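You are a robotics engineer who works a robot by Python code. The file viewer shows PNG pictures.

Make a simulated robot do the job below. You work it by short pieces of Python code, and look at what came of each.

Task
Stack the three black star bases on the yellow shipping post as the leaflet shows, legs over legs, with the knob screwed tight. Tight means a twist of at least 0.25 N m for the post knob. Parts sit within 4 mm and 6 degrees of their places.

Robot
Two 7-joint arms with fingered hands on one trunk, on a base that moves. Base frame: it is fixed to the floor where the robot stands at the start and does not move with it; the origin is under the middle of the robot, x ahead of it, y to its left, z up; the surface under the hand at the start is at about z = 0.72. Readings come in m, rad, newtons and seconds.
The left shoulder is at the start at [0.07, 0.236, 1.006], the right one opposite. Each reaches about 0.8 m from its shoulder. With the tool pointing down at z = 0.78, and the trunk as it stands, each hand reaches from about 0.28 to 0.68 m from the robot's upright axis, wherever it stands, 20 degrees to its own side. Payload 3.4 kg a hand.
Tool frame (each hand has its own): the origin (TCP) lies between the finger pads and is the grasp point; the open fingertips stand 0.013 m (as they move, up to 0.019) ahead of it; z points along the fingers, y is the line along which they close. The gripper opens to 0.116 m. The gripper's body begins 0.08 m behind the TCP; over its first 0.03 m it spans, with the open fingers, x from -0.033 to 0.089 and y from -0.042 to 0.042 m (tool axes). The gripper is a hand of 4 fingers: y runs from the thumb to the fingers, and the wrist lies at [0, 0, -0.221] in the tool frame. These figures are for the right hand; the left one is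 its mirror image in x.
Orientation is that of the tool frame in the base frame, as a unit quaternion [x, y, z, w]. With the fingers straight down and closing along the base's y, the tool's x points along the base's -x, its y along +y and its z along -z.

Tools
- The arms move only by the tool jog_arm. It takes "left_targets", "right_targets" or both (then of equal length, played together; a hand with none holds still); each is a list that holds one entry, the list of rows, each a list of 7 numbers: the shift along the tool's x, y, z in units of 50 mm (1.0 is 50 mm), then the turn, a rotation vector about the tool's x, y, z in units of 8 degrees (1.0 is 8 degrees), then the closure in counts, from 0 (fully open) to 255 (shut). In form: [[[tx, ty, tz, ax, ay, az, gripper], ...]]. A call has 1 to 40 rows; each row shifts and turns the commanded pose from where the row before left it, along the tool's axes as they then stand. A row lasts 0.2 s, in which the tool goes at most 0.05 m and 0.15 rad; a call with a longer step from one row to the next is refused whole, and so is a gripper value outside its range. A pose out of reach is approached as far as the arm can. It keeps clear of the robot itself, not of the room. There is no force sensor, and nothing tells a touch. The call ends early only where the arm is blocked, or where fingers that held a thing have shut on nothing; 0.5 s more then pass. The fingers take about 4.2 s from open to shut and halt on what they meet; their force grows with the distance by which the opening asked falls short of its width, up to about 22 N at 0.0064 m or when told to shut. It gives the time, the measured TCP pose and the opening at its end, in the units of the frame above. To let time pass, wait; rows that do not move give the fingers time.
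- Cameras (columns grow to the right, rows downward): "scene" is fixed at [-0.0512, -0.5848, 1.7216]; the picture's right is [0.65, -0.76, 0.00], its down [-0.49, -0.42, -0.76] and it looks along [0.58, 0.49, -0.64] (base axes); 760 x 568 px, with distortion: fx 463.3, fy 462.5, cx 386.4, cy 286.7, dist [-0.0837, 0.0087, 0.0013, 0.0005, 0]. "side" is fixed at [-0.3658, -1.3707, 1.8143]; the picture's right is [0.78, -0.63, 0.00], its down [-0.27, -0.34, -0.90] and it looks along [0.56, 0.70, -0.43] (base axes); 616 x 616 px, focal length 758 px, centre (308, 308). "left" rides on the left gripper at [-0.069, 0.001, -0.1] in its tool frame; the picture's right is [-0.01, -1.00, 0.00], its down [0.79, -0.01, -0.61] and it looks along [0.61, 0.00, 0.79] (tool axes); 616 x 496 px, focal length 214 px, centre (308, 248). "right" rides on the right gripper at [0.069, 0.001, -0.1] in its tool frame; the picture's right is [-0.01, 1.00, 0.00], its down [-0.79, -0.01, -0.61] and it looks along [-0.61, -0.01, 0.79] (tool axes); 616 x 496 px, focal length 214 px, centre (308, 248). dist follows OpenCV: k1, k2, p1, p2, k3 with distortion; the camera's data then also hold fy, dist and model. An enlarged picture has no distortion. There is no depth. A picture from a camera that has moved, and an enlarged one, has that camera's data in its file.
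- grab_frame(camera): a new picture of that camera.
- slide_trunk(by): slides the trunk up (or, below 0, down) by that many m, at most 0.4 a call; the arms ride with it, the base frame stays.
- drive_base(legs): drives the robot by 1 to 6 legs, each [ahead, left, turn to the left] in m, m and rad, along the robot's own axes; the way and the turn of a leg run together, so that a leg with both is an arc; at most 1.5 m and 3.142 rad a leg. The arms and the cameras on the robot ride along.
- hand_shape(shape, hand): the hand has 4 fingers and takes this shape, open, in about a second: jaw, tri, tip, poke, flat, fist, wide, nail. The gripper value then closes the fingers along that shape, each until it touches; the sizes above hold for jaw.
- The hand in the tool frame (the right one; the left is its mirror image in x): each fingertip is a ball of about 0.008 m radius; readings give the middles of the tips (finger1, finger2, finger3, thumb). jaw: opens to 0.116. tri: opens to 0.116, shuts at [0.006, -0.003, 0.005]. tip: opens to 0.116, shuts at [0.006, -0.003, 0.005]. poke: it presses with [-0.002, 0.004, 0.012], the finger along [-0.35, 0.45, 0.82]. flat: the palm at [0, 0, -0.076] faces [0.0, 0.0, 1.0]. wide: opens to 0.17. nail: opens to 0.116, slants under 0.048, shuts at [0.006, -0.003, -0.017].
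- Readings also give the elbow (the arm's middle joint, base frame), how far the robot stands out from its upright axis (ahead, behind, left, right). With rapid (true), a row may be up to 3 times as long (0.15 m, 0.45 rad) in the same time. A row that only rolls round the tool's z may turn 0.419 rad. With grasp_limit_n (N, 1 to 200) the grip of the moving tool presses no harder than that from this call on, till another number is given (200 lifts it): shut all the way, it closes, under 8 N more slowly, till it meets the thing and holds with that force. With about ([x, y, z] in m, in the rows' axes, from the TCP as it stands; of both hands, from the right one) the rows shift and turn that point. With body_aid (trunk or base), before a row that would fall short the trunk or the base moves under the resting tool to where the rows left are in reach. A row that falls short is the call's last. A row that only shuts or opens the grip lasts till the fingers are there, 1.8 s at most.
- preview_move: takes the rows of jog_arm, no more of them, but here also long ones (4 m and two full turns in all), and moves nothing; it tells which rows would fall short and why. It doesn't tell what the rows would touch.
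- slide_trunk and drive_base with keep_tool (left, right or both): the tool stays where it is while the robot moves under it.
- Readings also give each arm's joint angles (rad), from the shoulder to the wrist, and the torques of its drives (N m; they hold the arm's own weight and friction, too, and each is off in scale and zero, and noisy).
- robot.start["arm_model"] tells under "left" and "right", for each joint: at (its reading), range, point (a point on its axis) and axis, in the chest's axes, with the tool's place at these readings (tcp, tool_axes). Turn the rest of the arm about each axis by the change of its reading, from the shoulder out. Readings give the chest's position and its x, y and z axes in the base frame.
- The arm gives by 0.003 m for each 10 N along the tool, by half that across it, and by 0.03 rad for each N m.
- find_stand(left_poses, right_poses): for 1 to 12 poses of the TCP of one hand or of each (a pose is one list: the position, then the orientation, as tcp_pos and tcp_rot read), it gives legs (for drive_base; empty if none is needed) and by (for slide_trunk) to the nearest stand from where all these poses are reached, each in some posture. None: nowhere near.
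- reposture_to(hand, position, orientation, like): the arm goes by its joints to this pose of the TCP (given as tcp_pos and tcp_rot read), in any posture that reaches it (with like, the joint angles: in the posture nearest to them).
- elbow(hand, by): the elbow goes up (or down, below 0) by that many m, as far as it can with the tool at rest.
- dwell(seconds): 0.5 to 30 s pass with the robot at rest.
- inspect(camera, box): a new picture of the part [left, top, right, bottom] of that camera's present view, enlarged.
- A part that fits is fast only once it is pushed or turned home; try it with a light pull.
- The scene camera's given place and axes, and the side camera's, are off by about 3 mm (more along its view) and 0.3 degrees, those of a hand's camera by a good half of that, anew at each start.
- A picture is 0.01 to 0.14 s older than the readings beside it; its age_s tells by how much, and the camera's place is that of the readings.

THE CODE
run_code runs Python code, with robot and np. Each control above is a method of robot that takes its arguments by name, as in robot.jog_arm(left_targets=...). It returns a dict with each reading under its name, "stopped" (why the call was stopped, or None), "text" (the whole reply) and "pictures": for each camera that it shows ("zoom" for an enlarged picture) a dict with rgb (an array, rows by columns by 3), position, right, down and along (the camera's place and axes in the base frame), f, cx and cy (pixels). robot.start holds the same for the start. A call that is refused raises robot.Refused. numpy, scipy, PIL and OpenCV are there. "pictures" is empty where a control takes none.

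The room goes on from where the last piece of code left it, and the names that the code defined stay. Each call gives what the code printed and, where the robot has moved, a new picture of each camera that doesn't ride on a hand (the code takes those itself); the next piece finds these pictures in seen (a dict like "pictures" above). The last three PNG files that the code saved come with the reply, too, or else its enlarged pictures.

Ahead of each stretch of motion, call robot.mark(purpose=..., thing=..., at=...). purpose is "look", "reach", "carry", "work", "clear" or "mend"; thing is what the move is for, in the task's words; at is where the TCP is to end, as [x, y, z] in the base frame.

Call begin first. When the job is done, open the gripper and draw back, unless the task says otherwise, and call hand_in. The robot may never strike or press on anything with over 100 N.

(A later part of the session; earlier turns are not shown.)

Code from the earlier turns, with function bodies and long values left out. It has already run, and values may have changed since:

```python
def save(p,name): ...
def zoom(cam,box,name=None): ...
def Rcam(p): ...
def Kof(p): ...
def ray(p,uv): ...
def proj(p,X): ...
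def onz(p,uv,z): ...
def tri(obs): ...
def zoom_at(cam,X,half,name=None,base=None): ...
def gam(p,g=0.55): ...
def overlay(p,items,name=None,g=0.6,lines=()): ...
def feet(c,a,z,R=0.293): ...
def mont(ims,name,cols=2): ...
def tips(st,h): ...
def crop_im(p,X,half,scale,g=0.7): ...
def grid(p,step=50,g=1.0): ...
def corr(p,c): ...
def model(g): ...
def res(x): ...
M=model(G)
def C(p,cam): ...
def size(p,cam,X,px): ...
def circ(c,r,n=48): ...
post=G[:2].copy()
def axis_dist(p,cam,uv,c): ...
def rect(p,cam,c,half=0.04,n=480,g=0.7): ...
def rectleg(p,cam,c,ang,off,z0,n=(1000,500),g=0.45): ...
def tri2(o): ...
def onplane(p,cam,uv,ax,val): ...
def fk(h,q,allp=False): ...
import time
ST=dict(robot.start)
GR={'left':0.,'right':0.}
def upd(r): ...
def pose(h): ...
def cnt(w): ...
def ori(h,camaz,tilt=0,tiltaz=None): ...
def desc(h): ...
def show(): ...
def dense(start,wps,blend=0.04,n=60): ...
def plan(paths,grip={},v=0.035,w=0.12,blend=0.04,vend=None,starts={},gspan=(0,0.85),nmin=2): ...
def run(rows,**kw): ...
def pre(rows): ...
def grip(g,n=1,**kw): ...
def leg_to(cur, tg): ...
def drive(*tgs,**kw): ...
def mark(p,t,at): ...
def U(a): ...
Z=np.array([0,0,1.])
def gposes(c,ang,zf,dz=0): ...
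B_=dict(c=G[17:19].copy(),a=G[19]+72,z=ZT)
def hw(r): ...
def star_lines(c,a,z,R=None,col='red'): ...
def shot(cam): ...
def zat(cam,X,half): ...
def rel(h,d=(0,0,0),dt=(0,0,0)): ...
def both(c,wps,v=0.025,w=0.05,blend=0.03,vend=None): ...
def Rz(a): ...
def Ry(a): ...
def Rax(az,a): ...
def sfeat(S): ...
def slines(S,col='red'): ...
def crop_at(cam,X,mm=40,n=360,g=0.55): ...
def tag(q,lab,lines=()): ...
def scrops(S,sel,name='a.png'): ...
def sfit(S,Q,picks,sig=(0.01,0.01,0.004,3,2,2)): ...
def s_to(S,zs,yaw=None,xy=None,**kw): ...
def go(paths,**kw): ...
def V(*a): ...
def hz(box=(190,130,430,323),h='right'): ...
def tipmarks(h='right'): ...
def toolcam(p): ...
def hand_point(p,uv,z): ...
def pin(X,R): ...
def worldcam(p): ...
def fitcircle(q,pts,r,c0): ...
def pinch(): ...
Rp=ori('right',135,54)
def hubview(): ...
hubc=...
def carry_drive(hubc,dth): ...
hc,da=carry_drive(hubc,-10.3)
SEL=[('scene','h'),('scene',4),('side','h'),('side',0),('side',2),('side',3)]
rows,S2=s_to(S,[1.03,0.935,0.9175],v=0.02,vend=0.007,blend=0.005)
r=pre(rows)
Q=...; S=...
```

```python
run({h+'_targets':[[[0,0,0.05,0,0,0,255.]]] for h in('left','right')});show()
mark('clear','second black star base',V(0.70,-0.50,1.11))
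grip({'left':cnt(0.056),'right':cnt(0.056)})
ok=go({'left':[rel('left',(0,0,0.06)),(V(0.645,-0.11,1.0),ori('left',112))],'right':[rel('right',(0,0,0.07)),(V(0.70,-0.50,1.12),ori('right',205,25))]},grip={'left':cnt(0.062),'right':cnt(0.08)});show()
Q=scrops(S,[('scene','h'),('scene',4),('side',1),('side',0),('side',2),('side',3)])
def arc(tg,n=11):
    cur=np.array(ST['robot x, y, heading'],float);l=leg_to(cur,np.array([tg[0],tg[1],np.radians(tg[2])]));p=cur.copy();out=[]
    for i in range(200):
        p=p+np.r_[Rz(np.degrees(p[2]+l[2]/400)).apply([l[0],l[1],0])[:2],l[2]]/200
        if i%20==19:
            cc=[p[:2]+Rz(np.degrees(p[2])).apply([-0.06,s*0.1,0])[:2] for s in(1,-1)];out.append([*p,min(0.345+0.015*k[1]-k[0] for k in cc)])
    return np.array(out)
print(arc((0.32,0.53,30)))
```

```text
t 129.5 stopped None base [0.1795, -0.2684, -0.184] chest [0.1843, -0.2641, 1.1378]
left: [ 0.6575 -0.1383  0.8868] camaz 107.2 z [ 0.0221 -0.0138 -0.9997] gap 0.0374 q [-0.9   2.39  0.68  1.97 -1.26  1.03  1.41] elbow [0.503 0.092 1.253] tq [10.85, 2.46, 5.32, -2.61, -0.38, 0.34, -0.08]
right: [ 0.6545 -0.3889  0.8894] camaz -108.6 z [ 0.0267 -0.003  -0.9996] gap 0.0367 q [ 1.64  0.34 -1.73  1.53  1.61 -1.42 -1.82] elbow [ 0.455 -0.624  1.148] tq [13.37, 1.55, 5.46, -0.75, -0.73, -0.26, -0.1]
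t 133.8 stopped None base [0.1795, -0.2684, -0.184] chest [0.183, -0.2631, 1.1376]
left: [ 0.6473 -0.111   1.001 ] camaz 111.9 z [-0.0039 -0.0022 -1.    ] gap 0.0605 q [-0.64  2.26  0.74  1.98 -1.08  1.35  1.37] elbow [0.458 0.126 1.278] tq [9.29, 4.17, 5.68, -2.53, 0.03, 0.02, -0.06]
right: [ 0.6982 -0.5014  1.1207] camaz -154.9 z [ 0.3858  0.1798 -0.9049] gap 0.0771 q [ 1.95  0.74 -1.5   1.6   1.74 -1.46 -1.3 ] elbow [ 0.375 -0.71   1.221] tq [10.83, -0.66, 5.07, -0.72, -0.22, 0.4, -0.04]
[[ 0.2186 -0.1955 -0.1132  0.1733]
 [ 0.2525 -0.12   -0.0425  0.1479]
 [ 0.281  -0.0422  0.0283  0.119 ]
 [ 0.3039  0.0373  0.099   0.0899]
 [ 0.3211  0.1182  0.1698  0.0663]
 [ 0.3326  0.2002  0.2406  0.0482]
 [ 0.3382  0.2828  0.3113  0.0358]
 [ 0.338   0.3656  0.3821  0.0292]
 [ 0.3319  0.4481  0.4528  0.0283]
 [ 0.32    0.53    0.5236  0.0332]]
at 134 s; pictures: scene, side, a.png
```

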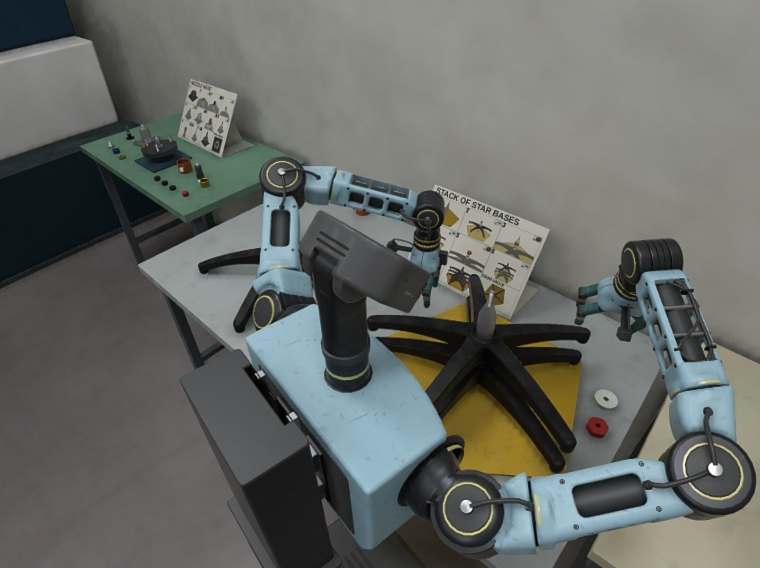

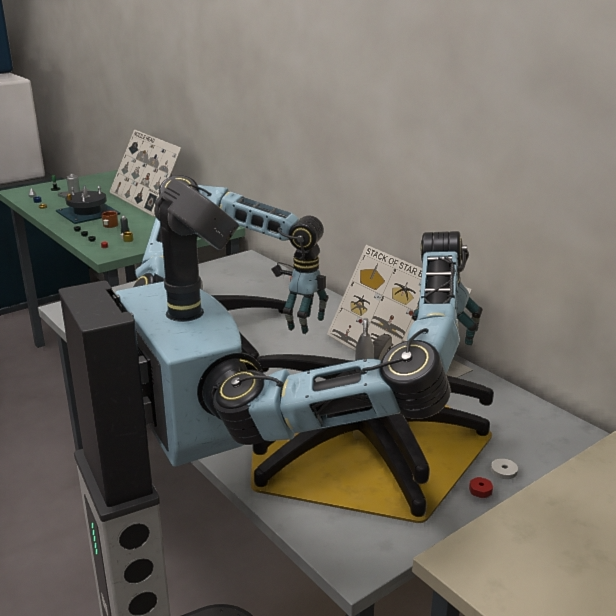

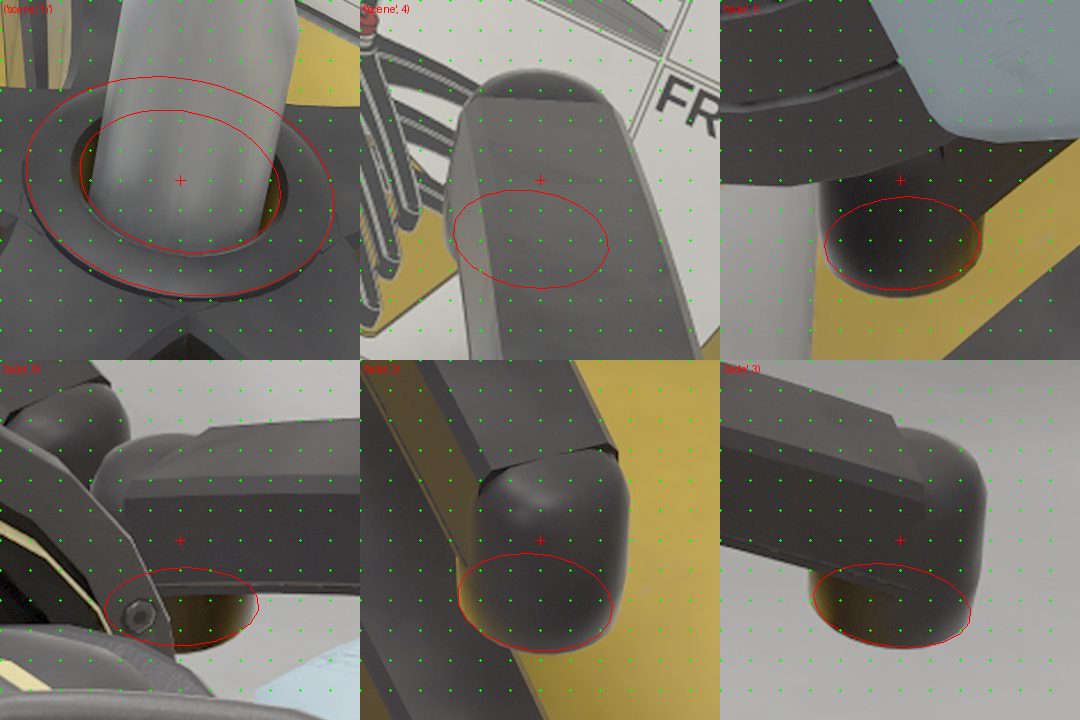

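```python
mark('reach','second orange spacer ring',M['ring1'])
r=drive((0.316,0.53,30));show()
if not r['stopped']:
    upd(robot.hand_shape(shape='tip',hand='right'));GR['right']=0
    RX=np.r_[M['ring1'][:2],0.738];Rr=ori('right',197,54)
    rows=plan({'right':[pin(RX+[-0.05,-0.01,0.18],Rr),pin(RX+[-0.008,-0.002,0.04],Rr),pin(RX,Rr)]});r=pre(rows)
    if 'every row' in r['text']:
        ok=go({'right':[pin(RX+[-0.05,-0.01,0.18],Rr),pin(RX+[-0.008,-0.002,0.04],Rr)]},grip={'right':cnt(0.08)},blend=0.08);show()
        pk=hz((170,60,450,285));mont([overlay(p,tipmarks(),g=0.8,lines=[(circ(M['ring1'],0.0297),'lime')]) for p in (worldcam(pk),zat('side',RX+0.02*Z,45))],'a.png')
```

```text
t 138.4 stopped None base [0.3159, 0.5351, 0.526] chest [0.3223, 0.5381, 1.1367]
left: [0.5717 0.9576 1.0008] camaz 152.8 z [-0.0029 -0.0034 -1.    ] gap 0.0605 q [-0.64  2.26  0.74  1.98 -1.08  1.35  1.37] elbow [0.273 1.016 1.276] tq [8.81, 3.7, 5.42, -2.83, -0.05, 0.04, -0.1]
right: [0.8652 0.695  1.1213] camaz -113.9 z [ 0.1728  0.3895 -0.9047] gap 0.0771 q [ 1.95  0.74 -1.5   1.59  1.74 -1.46 -1.3 ] elbow [0.756 0.329 1.222] tq [10.94, -1.7, 5.0, -1.05, -0.16, 0.44, -0.09]
17 rows: every row is in reach
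right fingertips at the last pose, as now bent (base frame): [[1.133, 0.626, 0.74], [1.155, 0.633, 0.77], [1.193, 0.508, 0.77], [1.172, 0.5, 0.739]]
t 143.9 stopped None base [0.3159, 0.535, 0.526] chest [0.3199, 0.5393, 1.1372]
left: [0.5701 0.9584 1.001 ] camaz 152.8 z [-0.0034 -0.0054 -1.    ] gap 0.0605 q [-0.64  2.26  0.74  1.98 -1.08  1.35  1.37] elbow [0.274 1.016 1.278] tq [9.09, 3.75, 5.58, -2.57, -0.05, 0.03, -0.08]
right: [1.1504 0.5635 0.7973] camaz -162.6 z [ 0.7741  0.234  -0.5882] gap 0.0794 q [ 1.24  0.7  -1.73  0.92  0.55 -0.44 -0.29] elbow [0.763 0.34  1.06 ] tq [12.49, 1.25, 3.87, -0.15, -0.45, 0.31, -0.01]
at 144 s; pictures: scene, side, a.png
```

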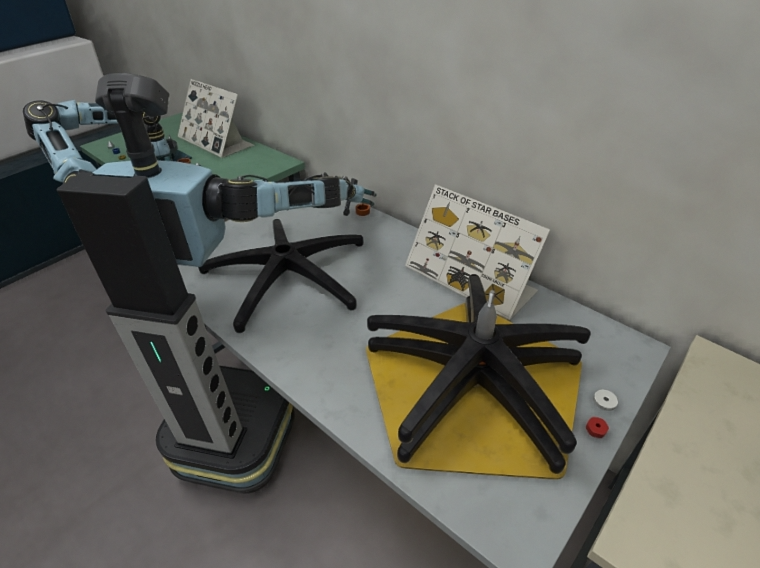

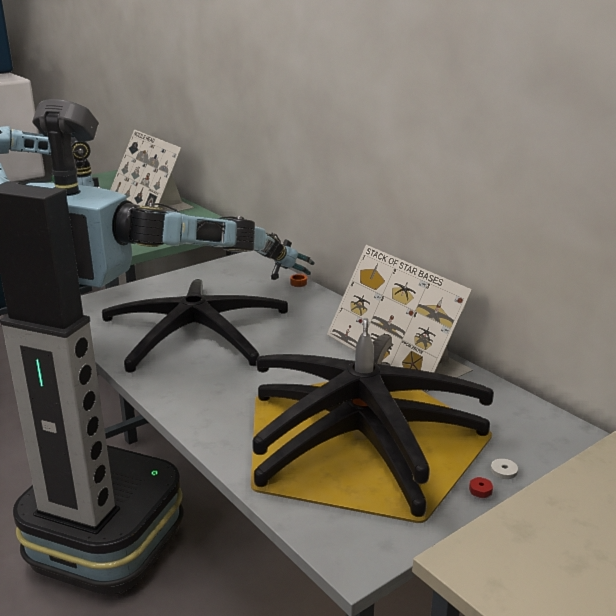

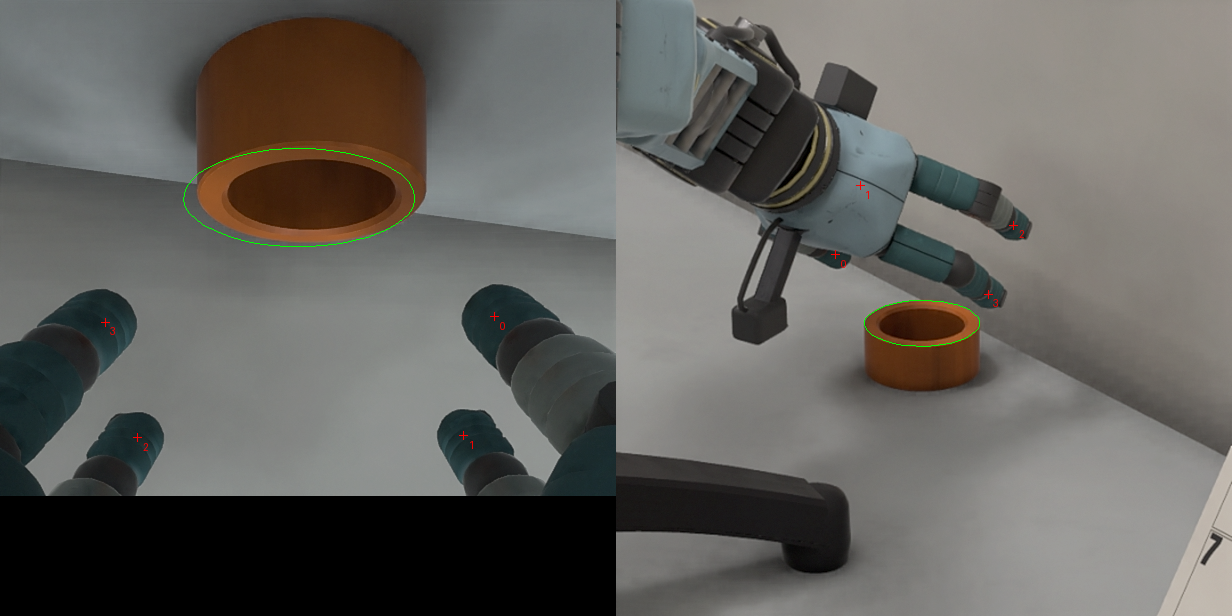

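```python
def as_now(X,R,stand):
    """pose that, from the present stand, has the same place on the robot as (X,R) has from 'stand'"""
    b=np.array(ST['robot x, y, heading']);Rr_=Rz(np.degrees(b[2])-stand[2])
    return (np.r_[b[:2],0]+Rr_.apply(np.array(X)-np.r_[stand[:2],0]),Rr_*R)
FS=(0.18,0.41,0)
pre(plan({'left':[as_now(*gposes(B_['c'],B_['a'],B_['z'],dz)['left'],FS) for dz in(0.045,-0.005)]}))
q=worldcam(pk)
cR,e=fitcircle(q,[(197,192),(426,192),(311,141),(311,243)],0.0297,M['ring1']);print(cR,e,M['ring1'])
if np.linalg.norm(cR-M['ring1'])<0.007:
    RX=cR+[0,0,-0.0095]
    ok=go({'right':[pin(RX+[0,0,0.02],Rr),pin(RX,Rr)]},grip={'right':cnt(0.073)},v=0.014,blend=0.008)
    pk=hz((170,100,450,325))
    if ok:
        grip({'right':cnt(0.051)},grasp_limit_n=10);show();print(ST['right_fingertips'])
    mont([overlay(p,[],g=0.8) for p in (pk,hz((170,100,450,325)))],'a.png')
```

```text
9 rows: every row is in reach
left fingertips at the last pose, as now bent (base frame): [[0.559, 0.88, 0.783], [0.594, 0.866, 0.783], [0.621, 0.937, 0.782], [0.586, 0.951, 0.782]]
[1.1518 0.5672 0.7472] [-0.34 -0.33  0.41  0.24] [1.1529 0.5644 0.7483]
t 147.9 stopped None base [0.3159, 0.535, 0.526] chest [0.3199, 0.5394, 1.1372]
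left: [0.5701 0.9585 1.001 ] camaz 152.8 z [-0.0034 -0.0054 -1.    ] gap 0.0605 q [-0.64  2.26  0.74  1.98 -1.08  1.35  1.37] elbow [0.274 1.016 1.278] tq [8.94, 3.73, 5.56, -2.62, -0.04, 0.02, -0.07]
right: [1.1606 0.5693 0.7568] camaz -163.4 z [ 0.7736  0.2428 -0.5853] gap 0.048 q [ 1.15  0.52 -1.73  0.59  0.61 -0.28 -0.34] elbow [0.749 0.386 1.03 ] tq [13.73, 1.59, 2.27, -0.6, -0.29, 0.28, -0.05]
[[0.019, 0.0357, 0.0054], [-0.0189, 0.0254, 0.004], [-0.0186, -0.0263, 0.0036], [0.0194, -0.0342, 0.0053]]
at 148 s; pictures: scene, side, a.png
```

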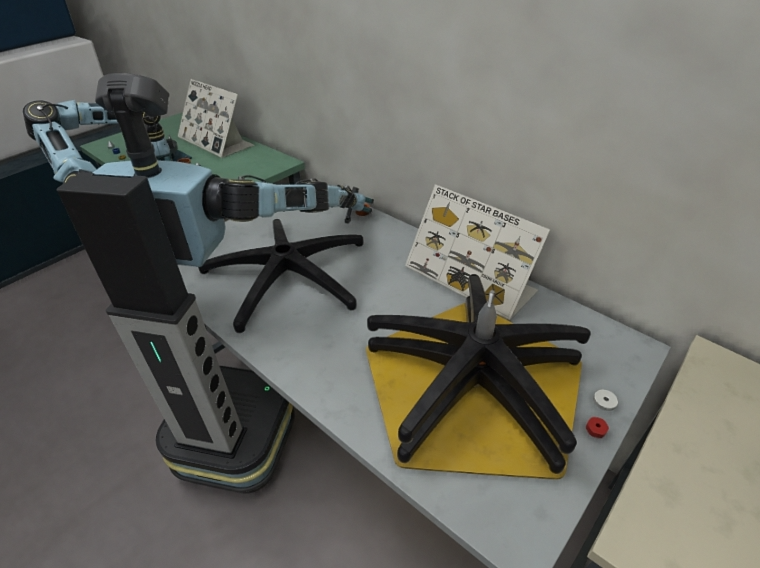

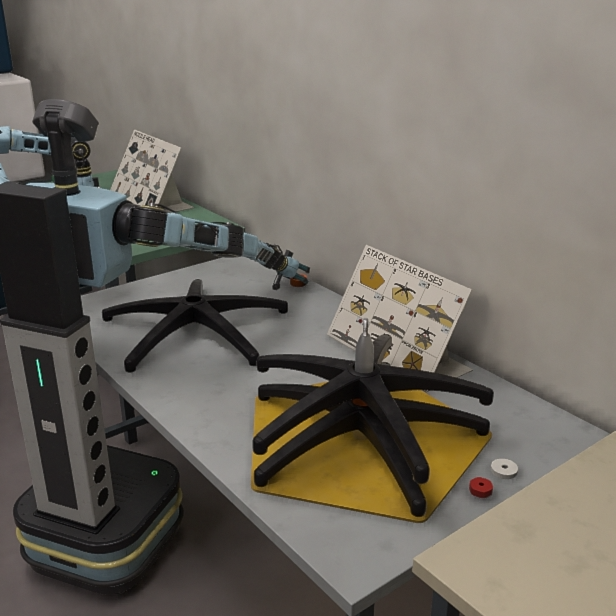

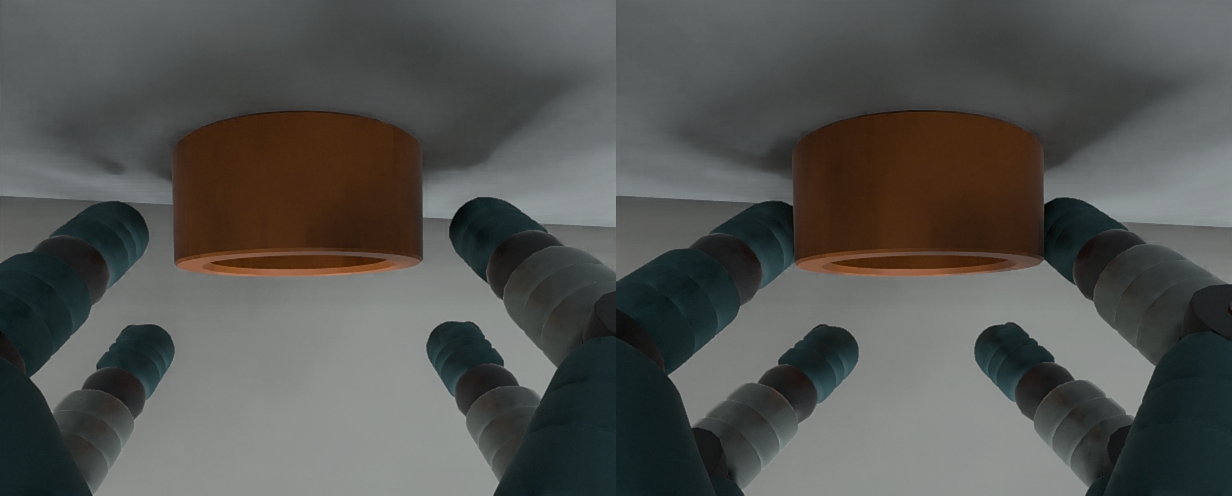

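```python
mark('carry','second orange spacer ring',pin(np.r_[post,0.937],Rp)[0])
tg=as_now(*pin(V(0.6955,-0.260,1.095),Rp),FS)
ok=go({'right':[pin(RX+[-0.002,0,0.03],Rr),pin(V(1.12,0.50,0.99),ori('right',190,54)),tg]},blend=0.08,v=0.035);ft=np.array(ST['right_fingertips']);print(ft)
if ok and ft[0,1]-ft[3,1]>0.067:
    r=drive(FS);show()
    X=pinch();print(X)
    pk=hz((150,20,470,278));pa=zat('scene',X-0.025*Z,40);pb=zat('side',X-0.025*Z,40)
    mont([overlay(p,[('top',M['top'],'red')],g=0.8,lines=[(circ(X+0.008*Z,0.0297),'lime')]) for p in (worldcam(pk),pb,pa)],'a.png')
```

```text
[[ 0.019   0.0357  0.0054]
 [-0.019   0.0324  0.0031]
 [-0.0185 -0.0321  0.0039]
 [ 0.0194 -0.0342  0.0053]]
t 155.3 stopped None base [0.1797, 0.4162, -0.007] chest [0.1828, 0.4122, 1.136]
left: [0.61   0.6468 1.002 ] camaz 122.4 z [-0.0045  0.0002 -1.    ] gap 0.0603 q [-0.64  2.26  0.74  1.97 -1.07  1.35  1.37] elbow [0.384 0.847 1.276] tq [8.53, 4.21, 5.52, -2.83, 0.01, -0.01, -0.13]
right: [ 0.6964 -0.2636  1.1134] camaz 134.6 z [ 0.5674 -0.5773 -0.5872] gap 0.0515 q [ 1.81  1.55 -1.48  1.52  0.92 -1.2  -0.79] elbow [ 0.281 -0.096  1.145] tq [6.1, -3.53, 5.22, 0.65, -0.55, 0.63, -0.08]
[ 0.6912 -0.2584  1.0953]
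at 155 s; pictures: scene, side, a.png
```

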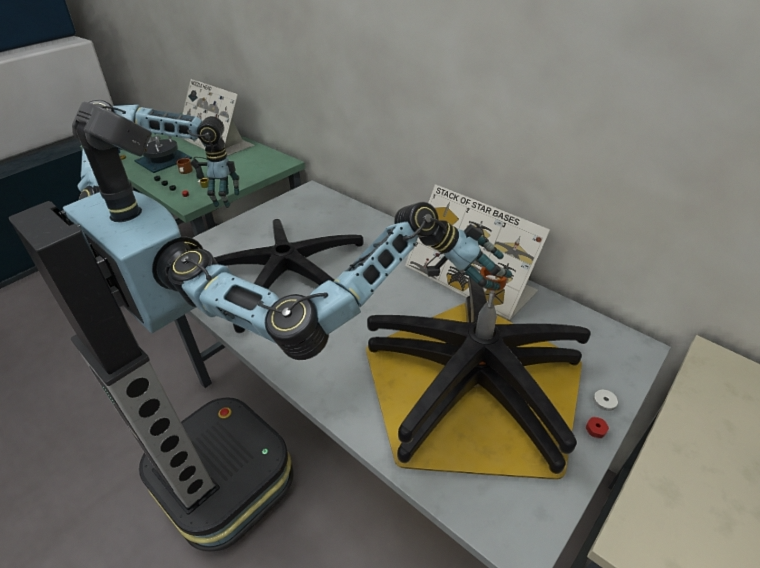

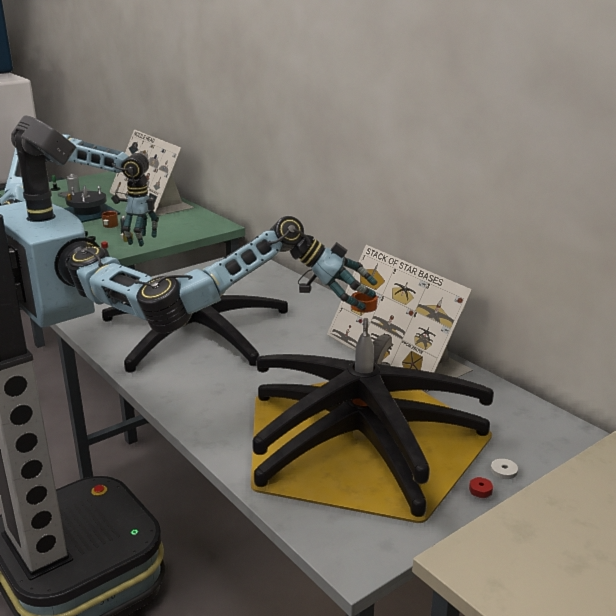

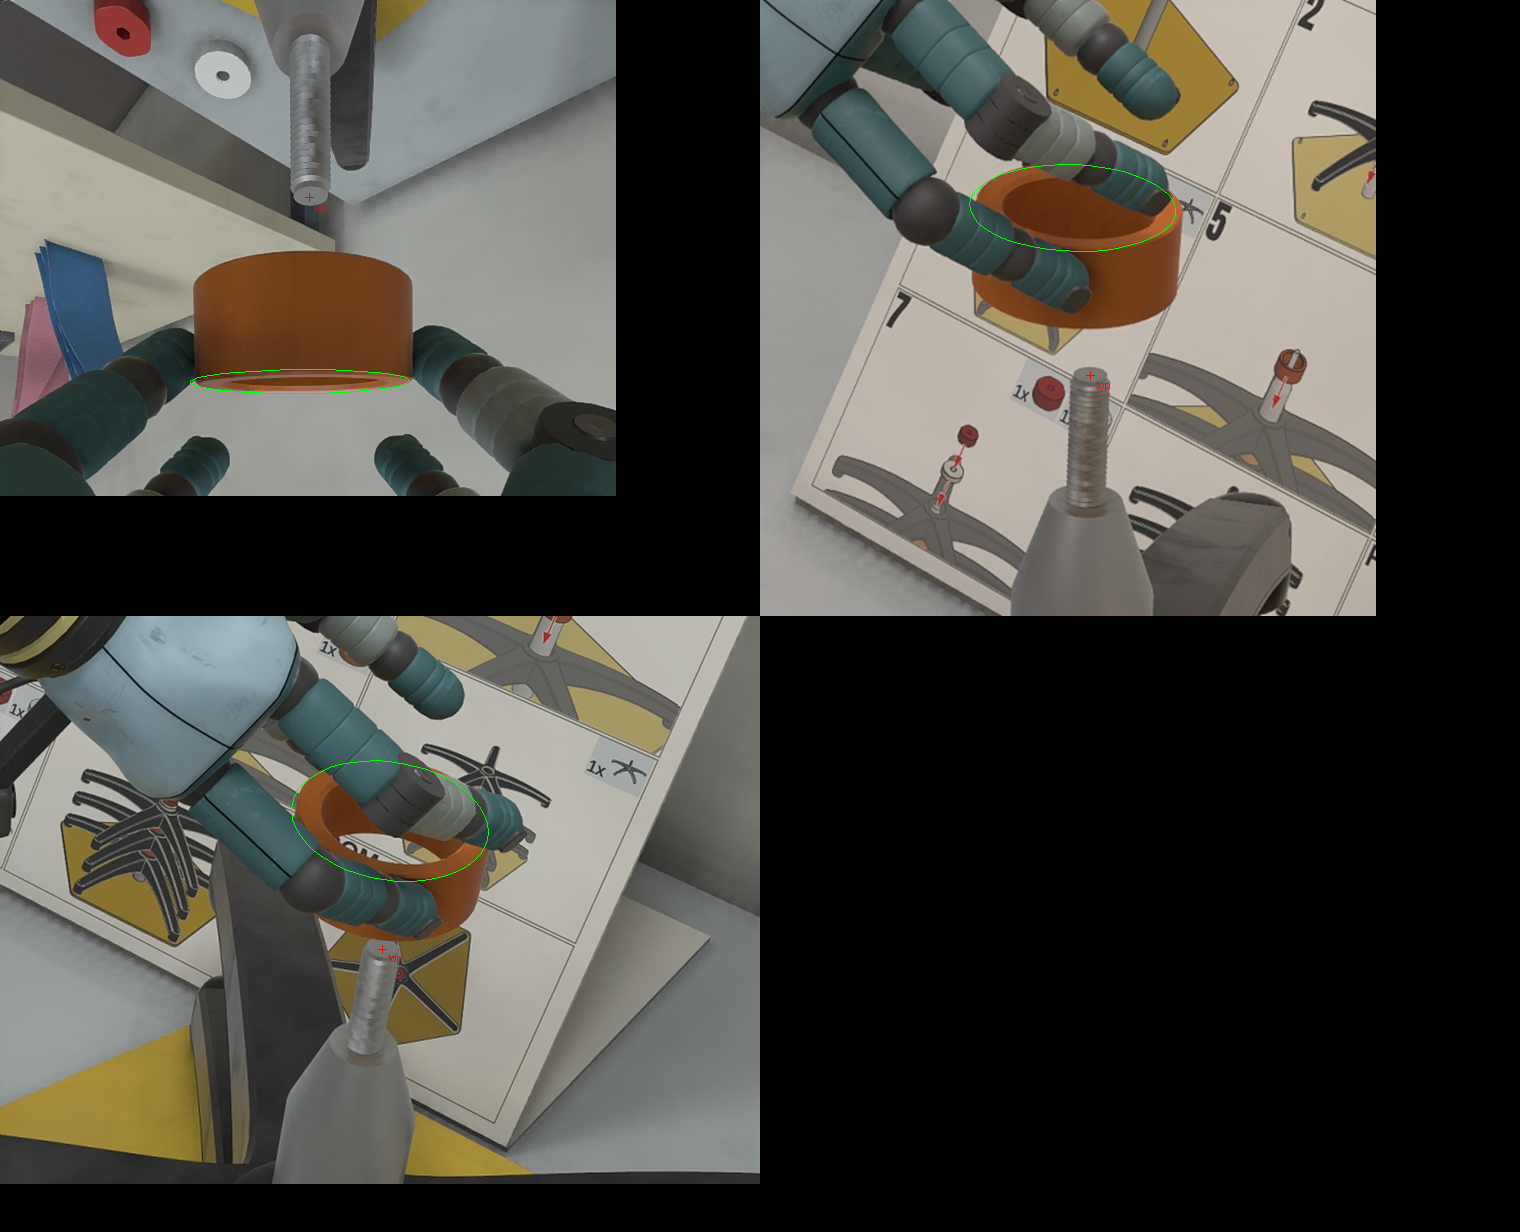

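```python
ok=go({'right':[pin(V(0.6957,-0.2595,1.06),Rp),pin(V(0.6957,-0.2595,1.003),Rp)]},v=0.018,blend=0.01);show()
X=pinch();print(X)
pk=hz((150,70,470,328));pb=zat('side',X,40)
mont([overlay(p,[],g=0.8,lines=[(circ(np.r_[post,X[2]+0.007],0.0297),'lime')]) for p in (worldcam(pk),pb)],'a.png')
```

```text
t 157.3 stopped None base [0.1797, 0.4162, -0.007] chest [0.1838, 0.4117, 1.1371]
left: [0.6091 0.649  1.0016] camaz 122.4 z [-0.0045  0.0002 -1.    ] gap 0.0603 q [-0.64  2.26  0.74  1.97 -1.07  1.35  1.37] elbow [0.384 0.847 1.276] tq [9.02, 3.97, 5.6, -2.53, -0.01, 0.03, -0.1]
right: [ 0.7016 -0.2636  1.0218] camaz 135.1 z [ 0.5732 -0.5722 -0.5865] gap 0.0515 q [ 1.64  1.6  -1.59  1.57  0.84 -0.98 -0.6 ] elbow [ 0.272 -0.098  1.136] tq [5.85, -0.43, 5.8, 0.69, -0.58, 0.43, -0.08]
[ 0.6964 -0.2584  1.0037]
at 157 s; pictures: scene, side, a.png
```

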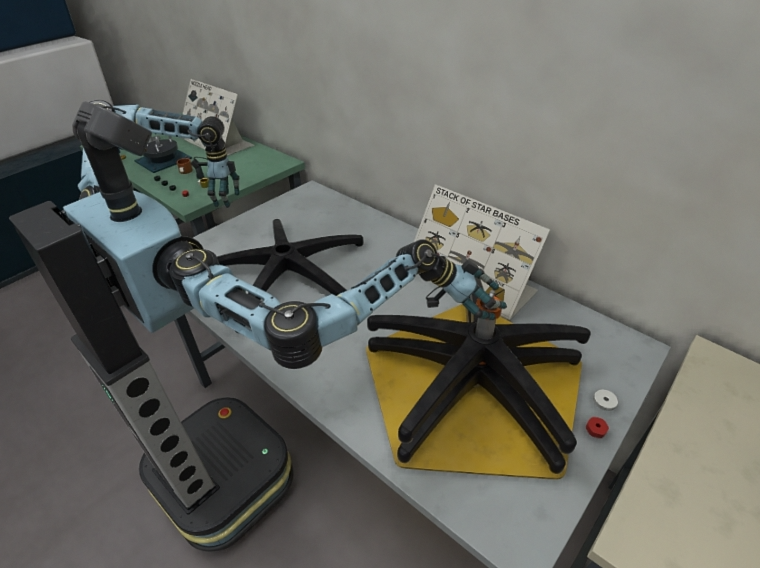

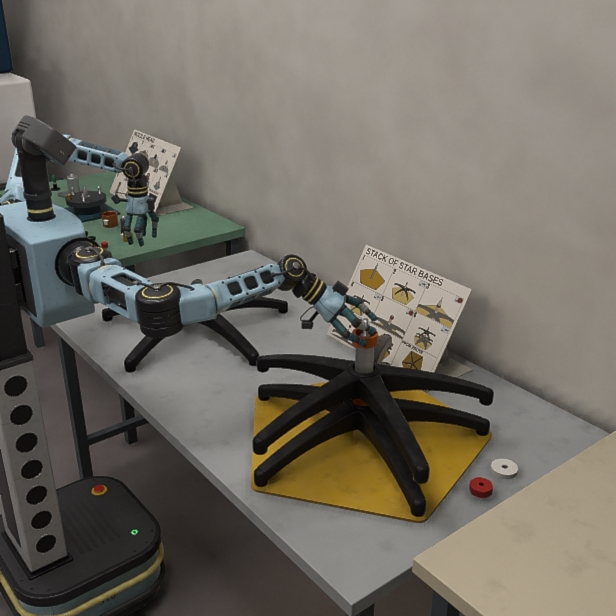

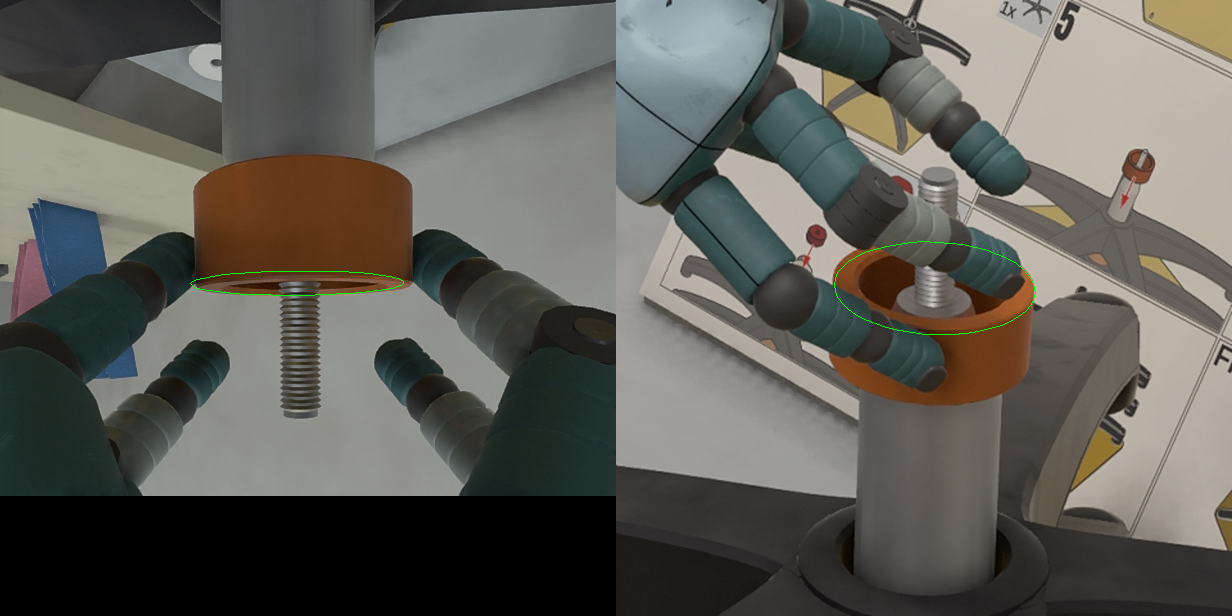

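```python
dd=-0.001*U(45)
ok=go({'right':[rel('right',dd-0.008*Z),rel('right',dd-0.05*Z),rel('right',dd-0.0635*Z)]},v=0.013,vend=0.008,blend=0.003);show()
X=pinch();pk=hz((150,70,470,328));pb=zat('side',X,40)
if ok:
    mark('clear','second orange spacer ring',pose('right')[0]+0.12*U(128)+0.05*Z)
    grip({'right':cnt(0.074)})
    ok=go({'right':[rel('right',0.06*U(135)+0.025*Z),(pose('right')[0]+0.12*U(128)+0.05*Z,ori('right',140,48))]},grip={'right':cnt(0.09)})
pb2=zat('side',X,40);pa2=zat('scene',X,40)
mont([overlay(p,[],g=0.7,lines=[(circ(np.r_[post,0.946],0.0297),'lime')]) for p in (pk,pb,pb2,pa2)],'b.png')
mont([overlay(zat(c,[0.685,0.49,0.77],hh),[],lines=star_lines(**B_)) for c,hh in(('scene',75),('side',110))],'c.png')
```

```text
t 159.2 stopped None base [0.1796, 0.4162, -0.007] chest [0.1838, 0.4117, 1.1371]
left: [0.6091 0.6489 1.0017] camaz 122.4 z [-0.0045  0.0002 -1.    ] gap 0.0603 q [-0.64  2.26  0.74  1.97 -1.07  1.35  1.37] elbow [0.384 0.847 1.276] tq [8.68, 4.23, 5.6, -2.67, -0.02, 0.03, -0.1]
right: [ 0.6999 -0.2653  0.9582] camaz 134.9 z [ 0.5697 -0.5744 -0.5878] gap 0.0515 q [ 1.52  1.59 -1.66  1.56  0.74 -0.84 -0.43] elbow [ 0.273 -0.097  1.133] tq [5.76, 0.07, 5.63, 0.02, -0.61, 0.39, -0.06]
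at 162 s; pictures: scene, side, b.png, c.png
```

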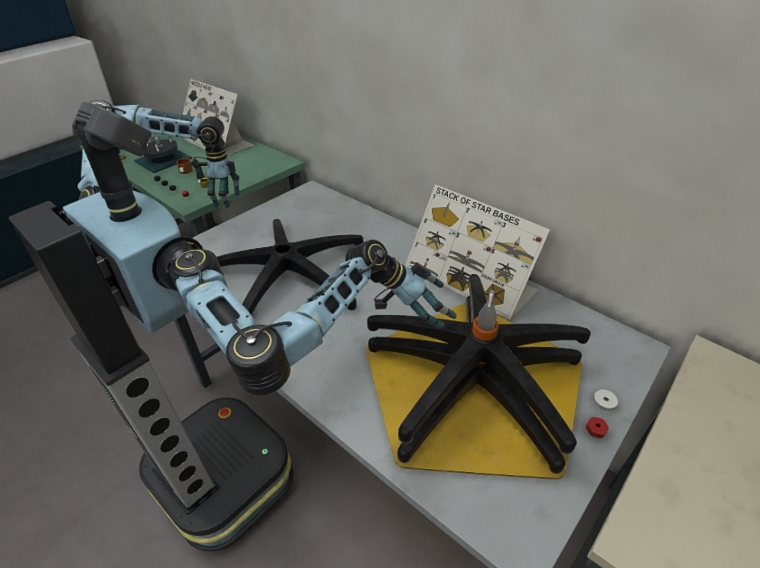

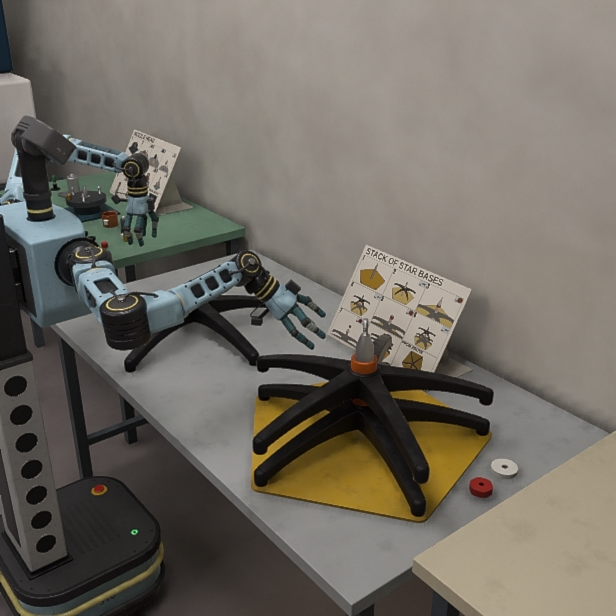

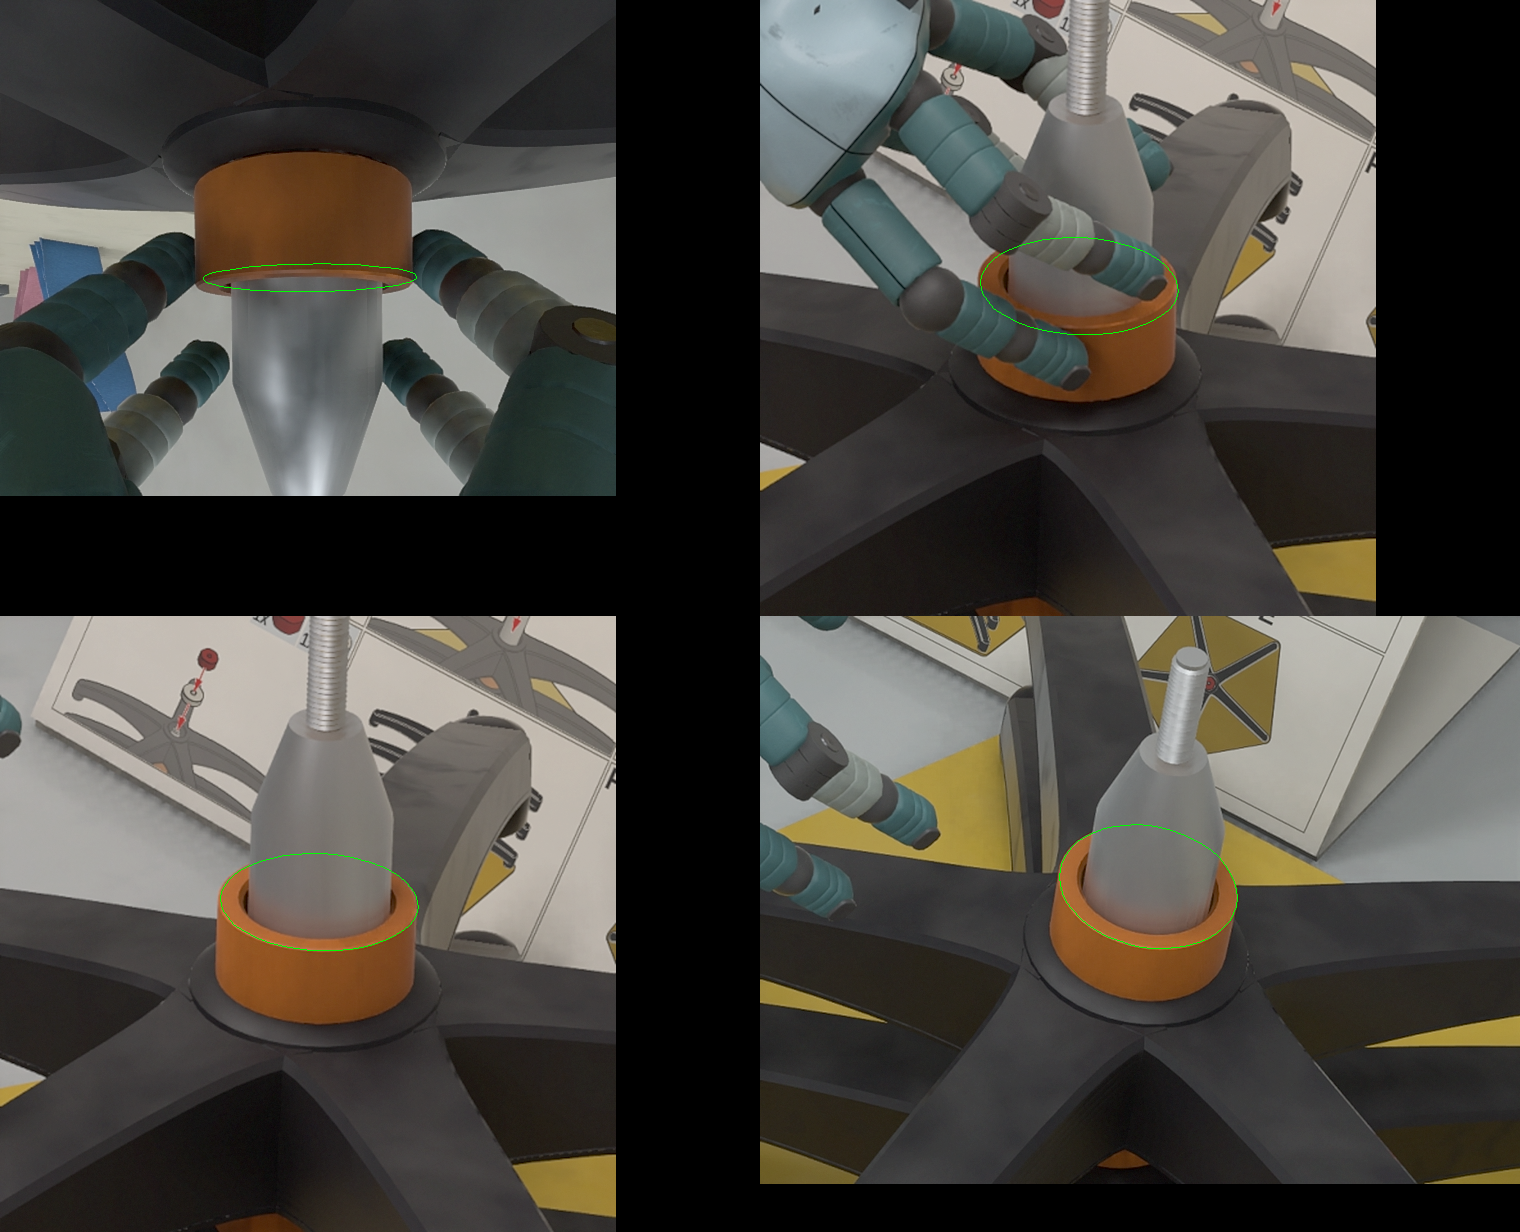

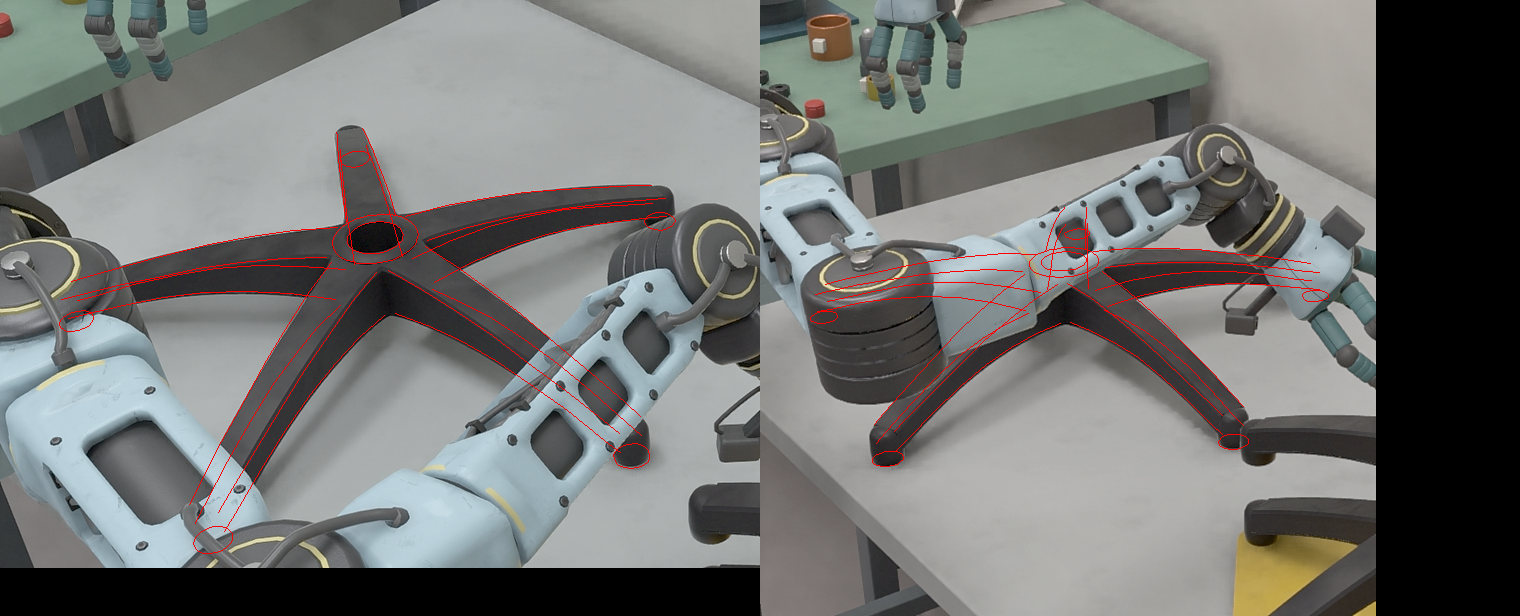

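```python
mark('reach','third black star base',gposes(B_['c'],B_['a'],B_['z'])['right'][0])
upd(robot.hand_shape(shape='jaw',hand='right'));GR['right']=0
hv=gposes(B_['c'],B_['a'],B_['z'],0.045)
pl_,Rl_=pose('left')
ok=go({'left':[(0.35*pl_+0.65*hv['left'][0],ori('left',127)),hv['left']],'right':[(hv['right'][0]+[0,-0.06,0.06],ori('right',258)),hv['right']]},grip={h:cnt(0.062) for h in hv},blend=0.05,v=0.04,w=0.14,lim=200);show()
hubview();print(hv['left'][0],hv['right'][0])
```

```text
t 168.2 stopped None base [0.1796, 0.4162, -0.007] chest [0.1853, 0.4141, 1.1352]
left: [0.6048 0.5961 0.836 ] camaz 128.8 z [-0.0044 -0.0045 -1.    ] gap 0.0603 q [-1.01  2.51  0.65  1.99 -1.31  0.9   1.74] elbow [0.459 0.797 1.241] tq [10.89, 1.28, 4.96, -1.58, -0.01, 0.03, -0.11]
right: [0.694  0.3637 0.8349] camaz -87.6 z [-0.0028 -0.0001 -1.    ] gap 0.0631 q [ 1.45  0.32 -1.66  1.36  1.48 -1.43 -2.14] elbow [0.516 0.118 1.102] tq [12.49, 0.05, 4.75, 0.92, -0.15, 0.1, -0.02]
[0.6041 0.5949 0.838 ] [0.6924 0.3639 0.838 ]
at 168 s; pictures: scene, side, a.png
```

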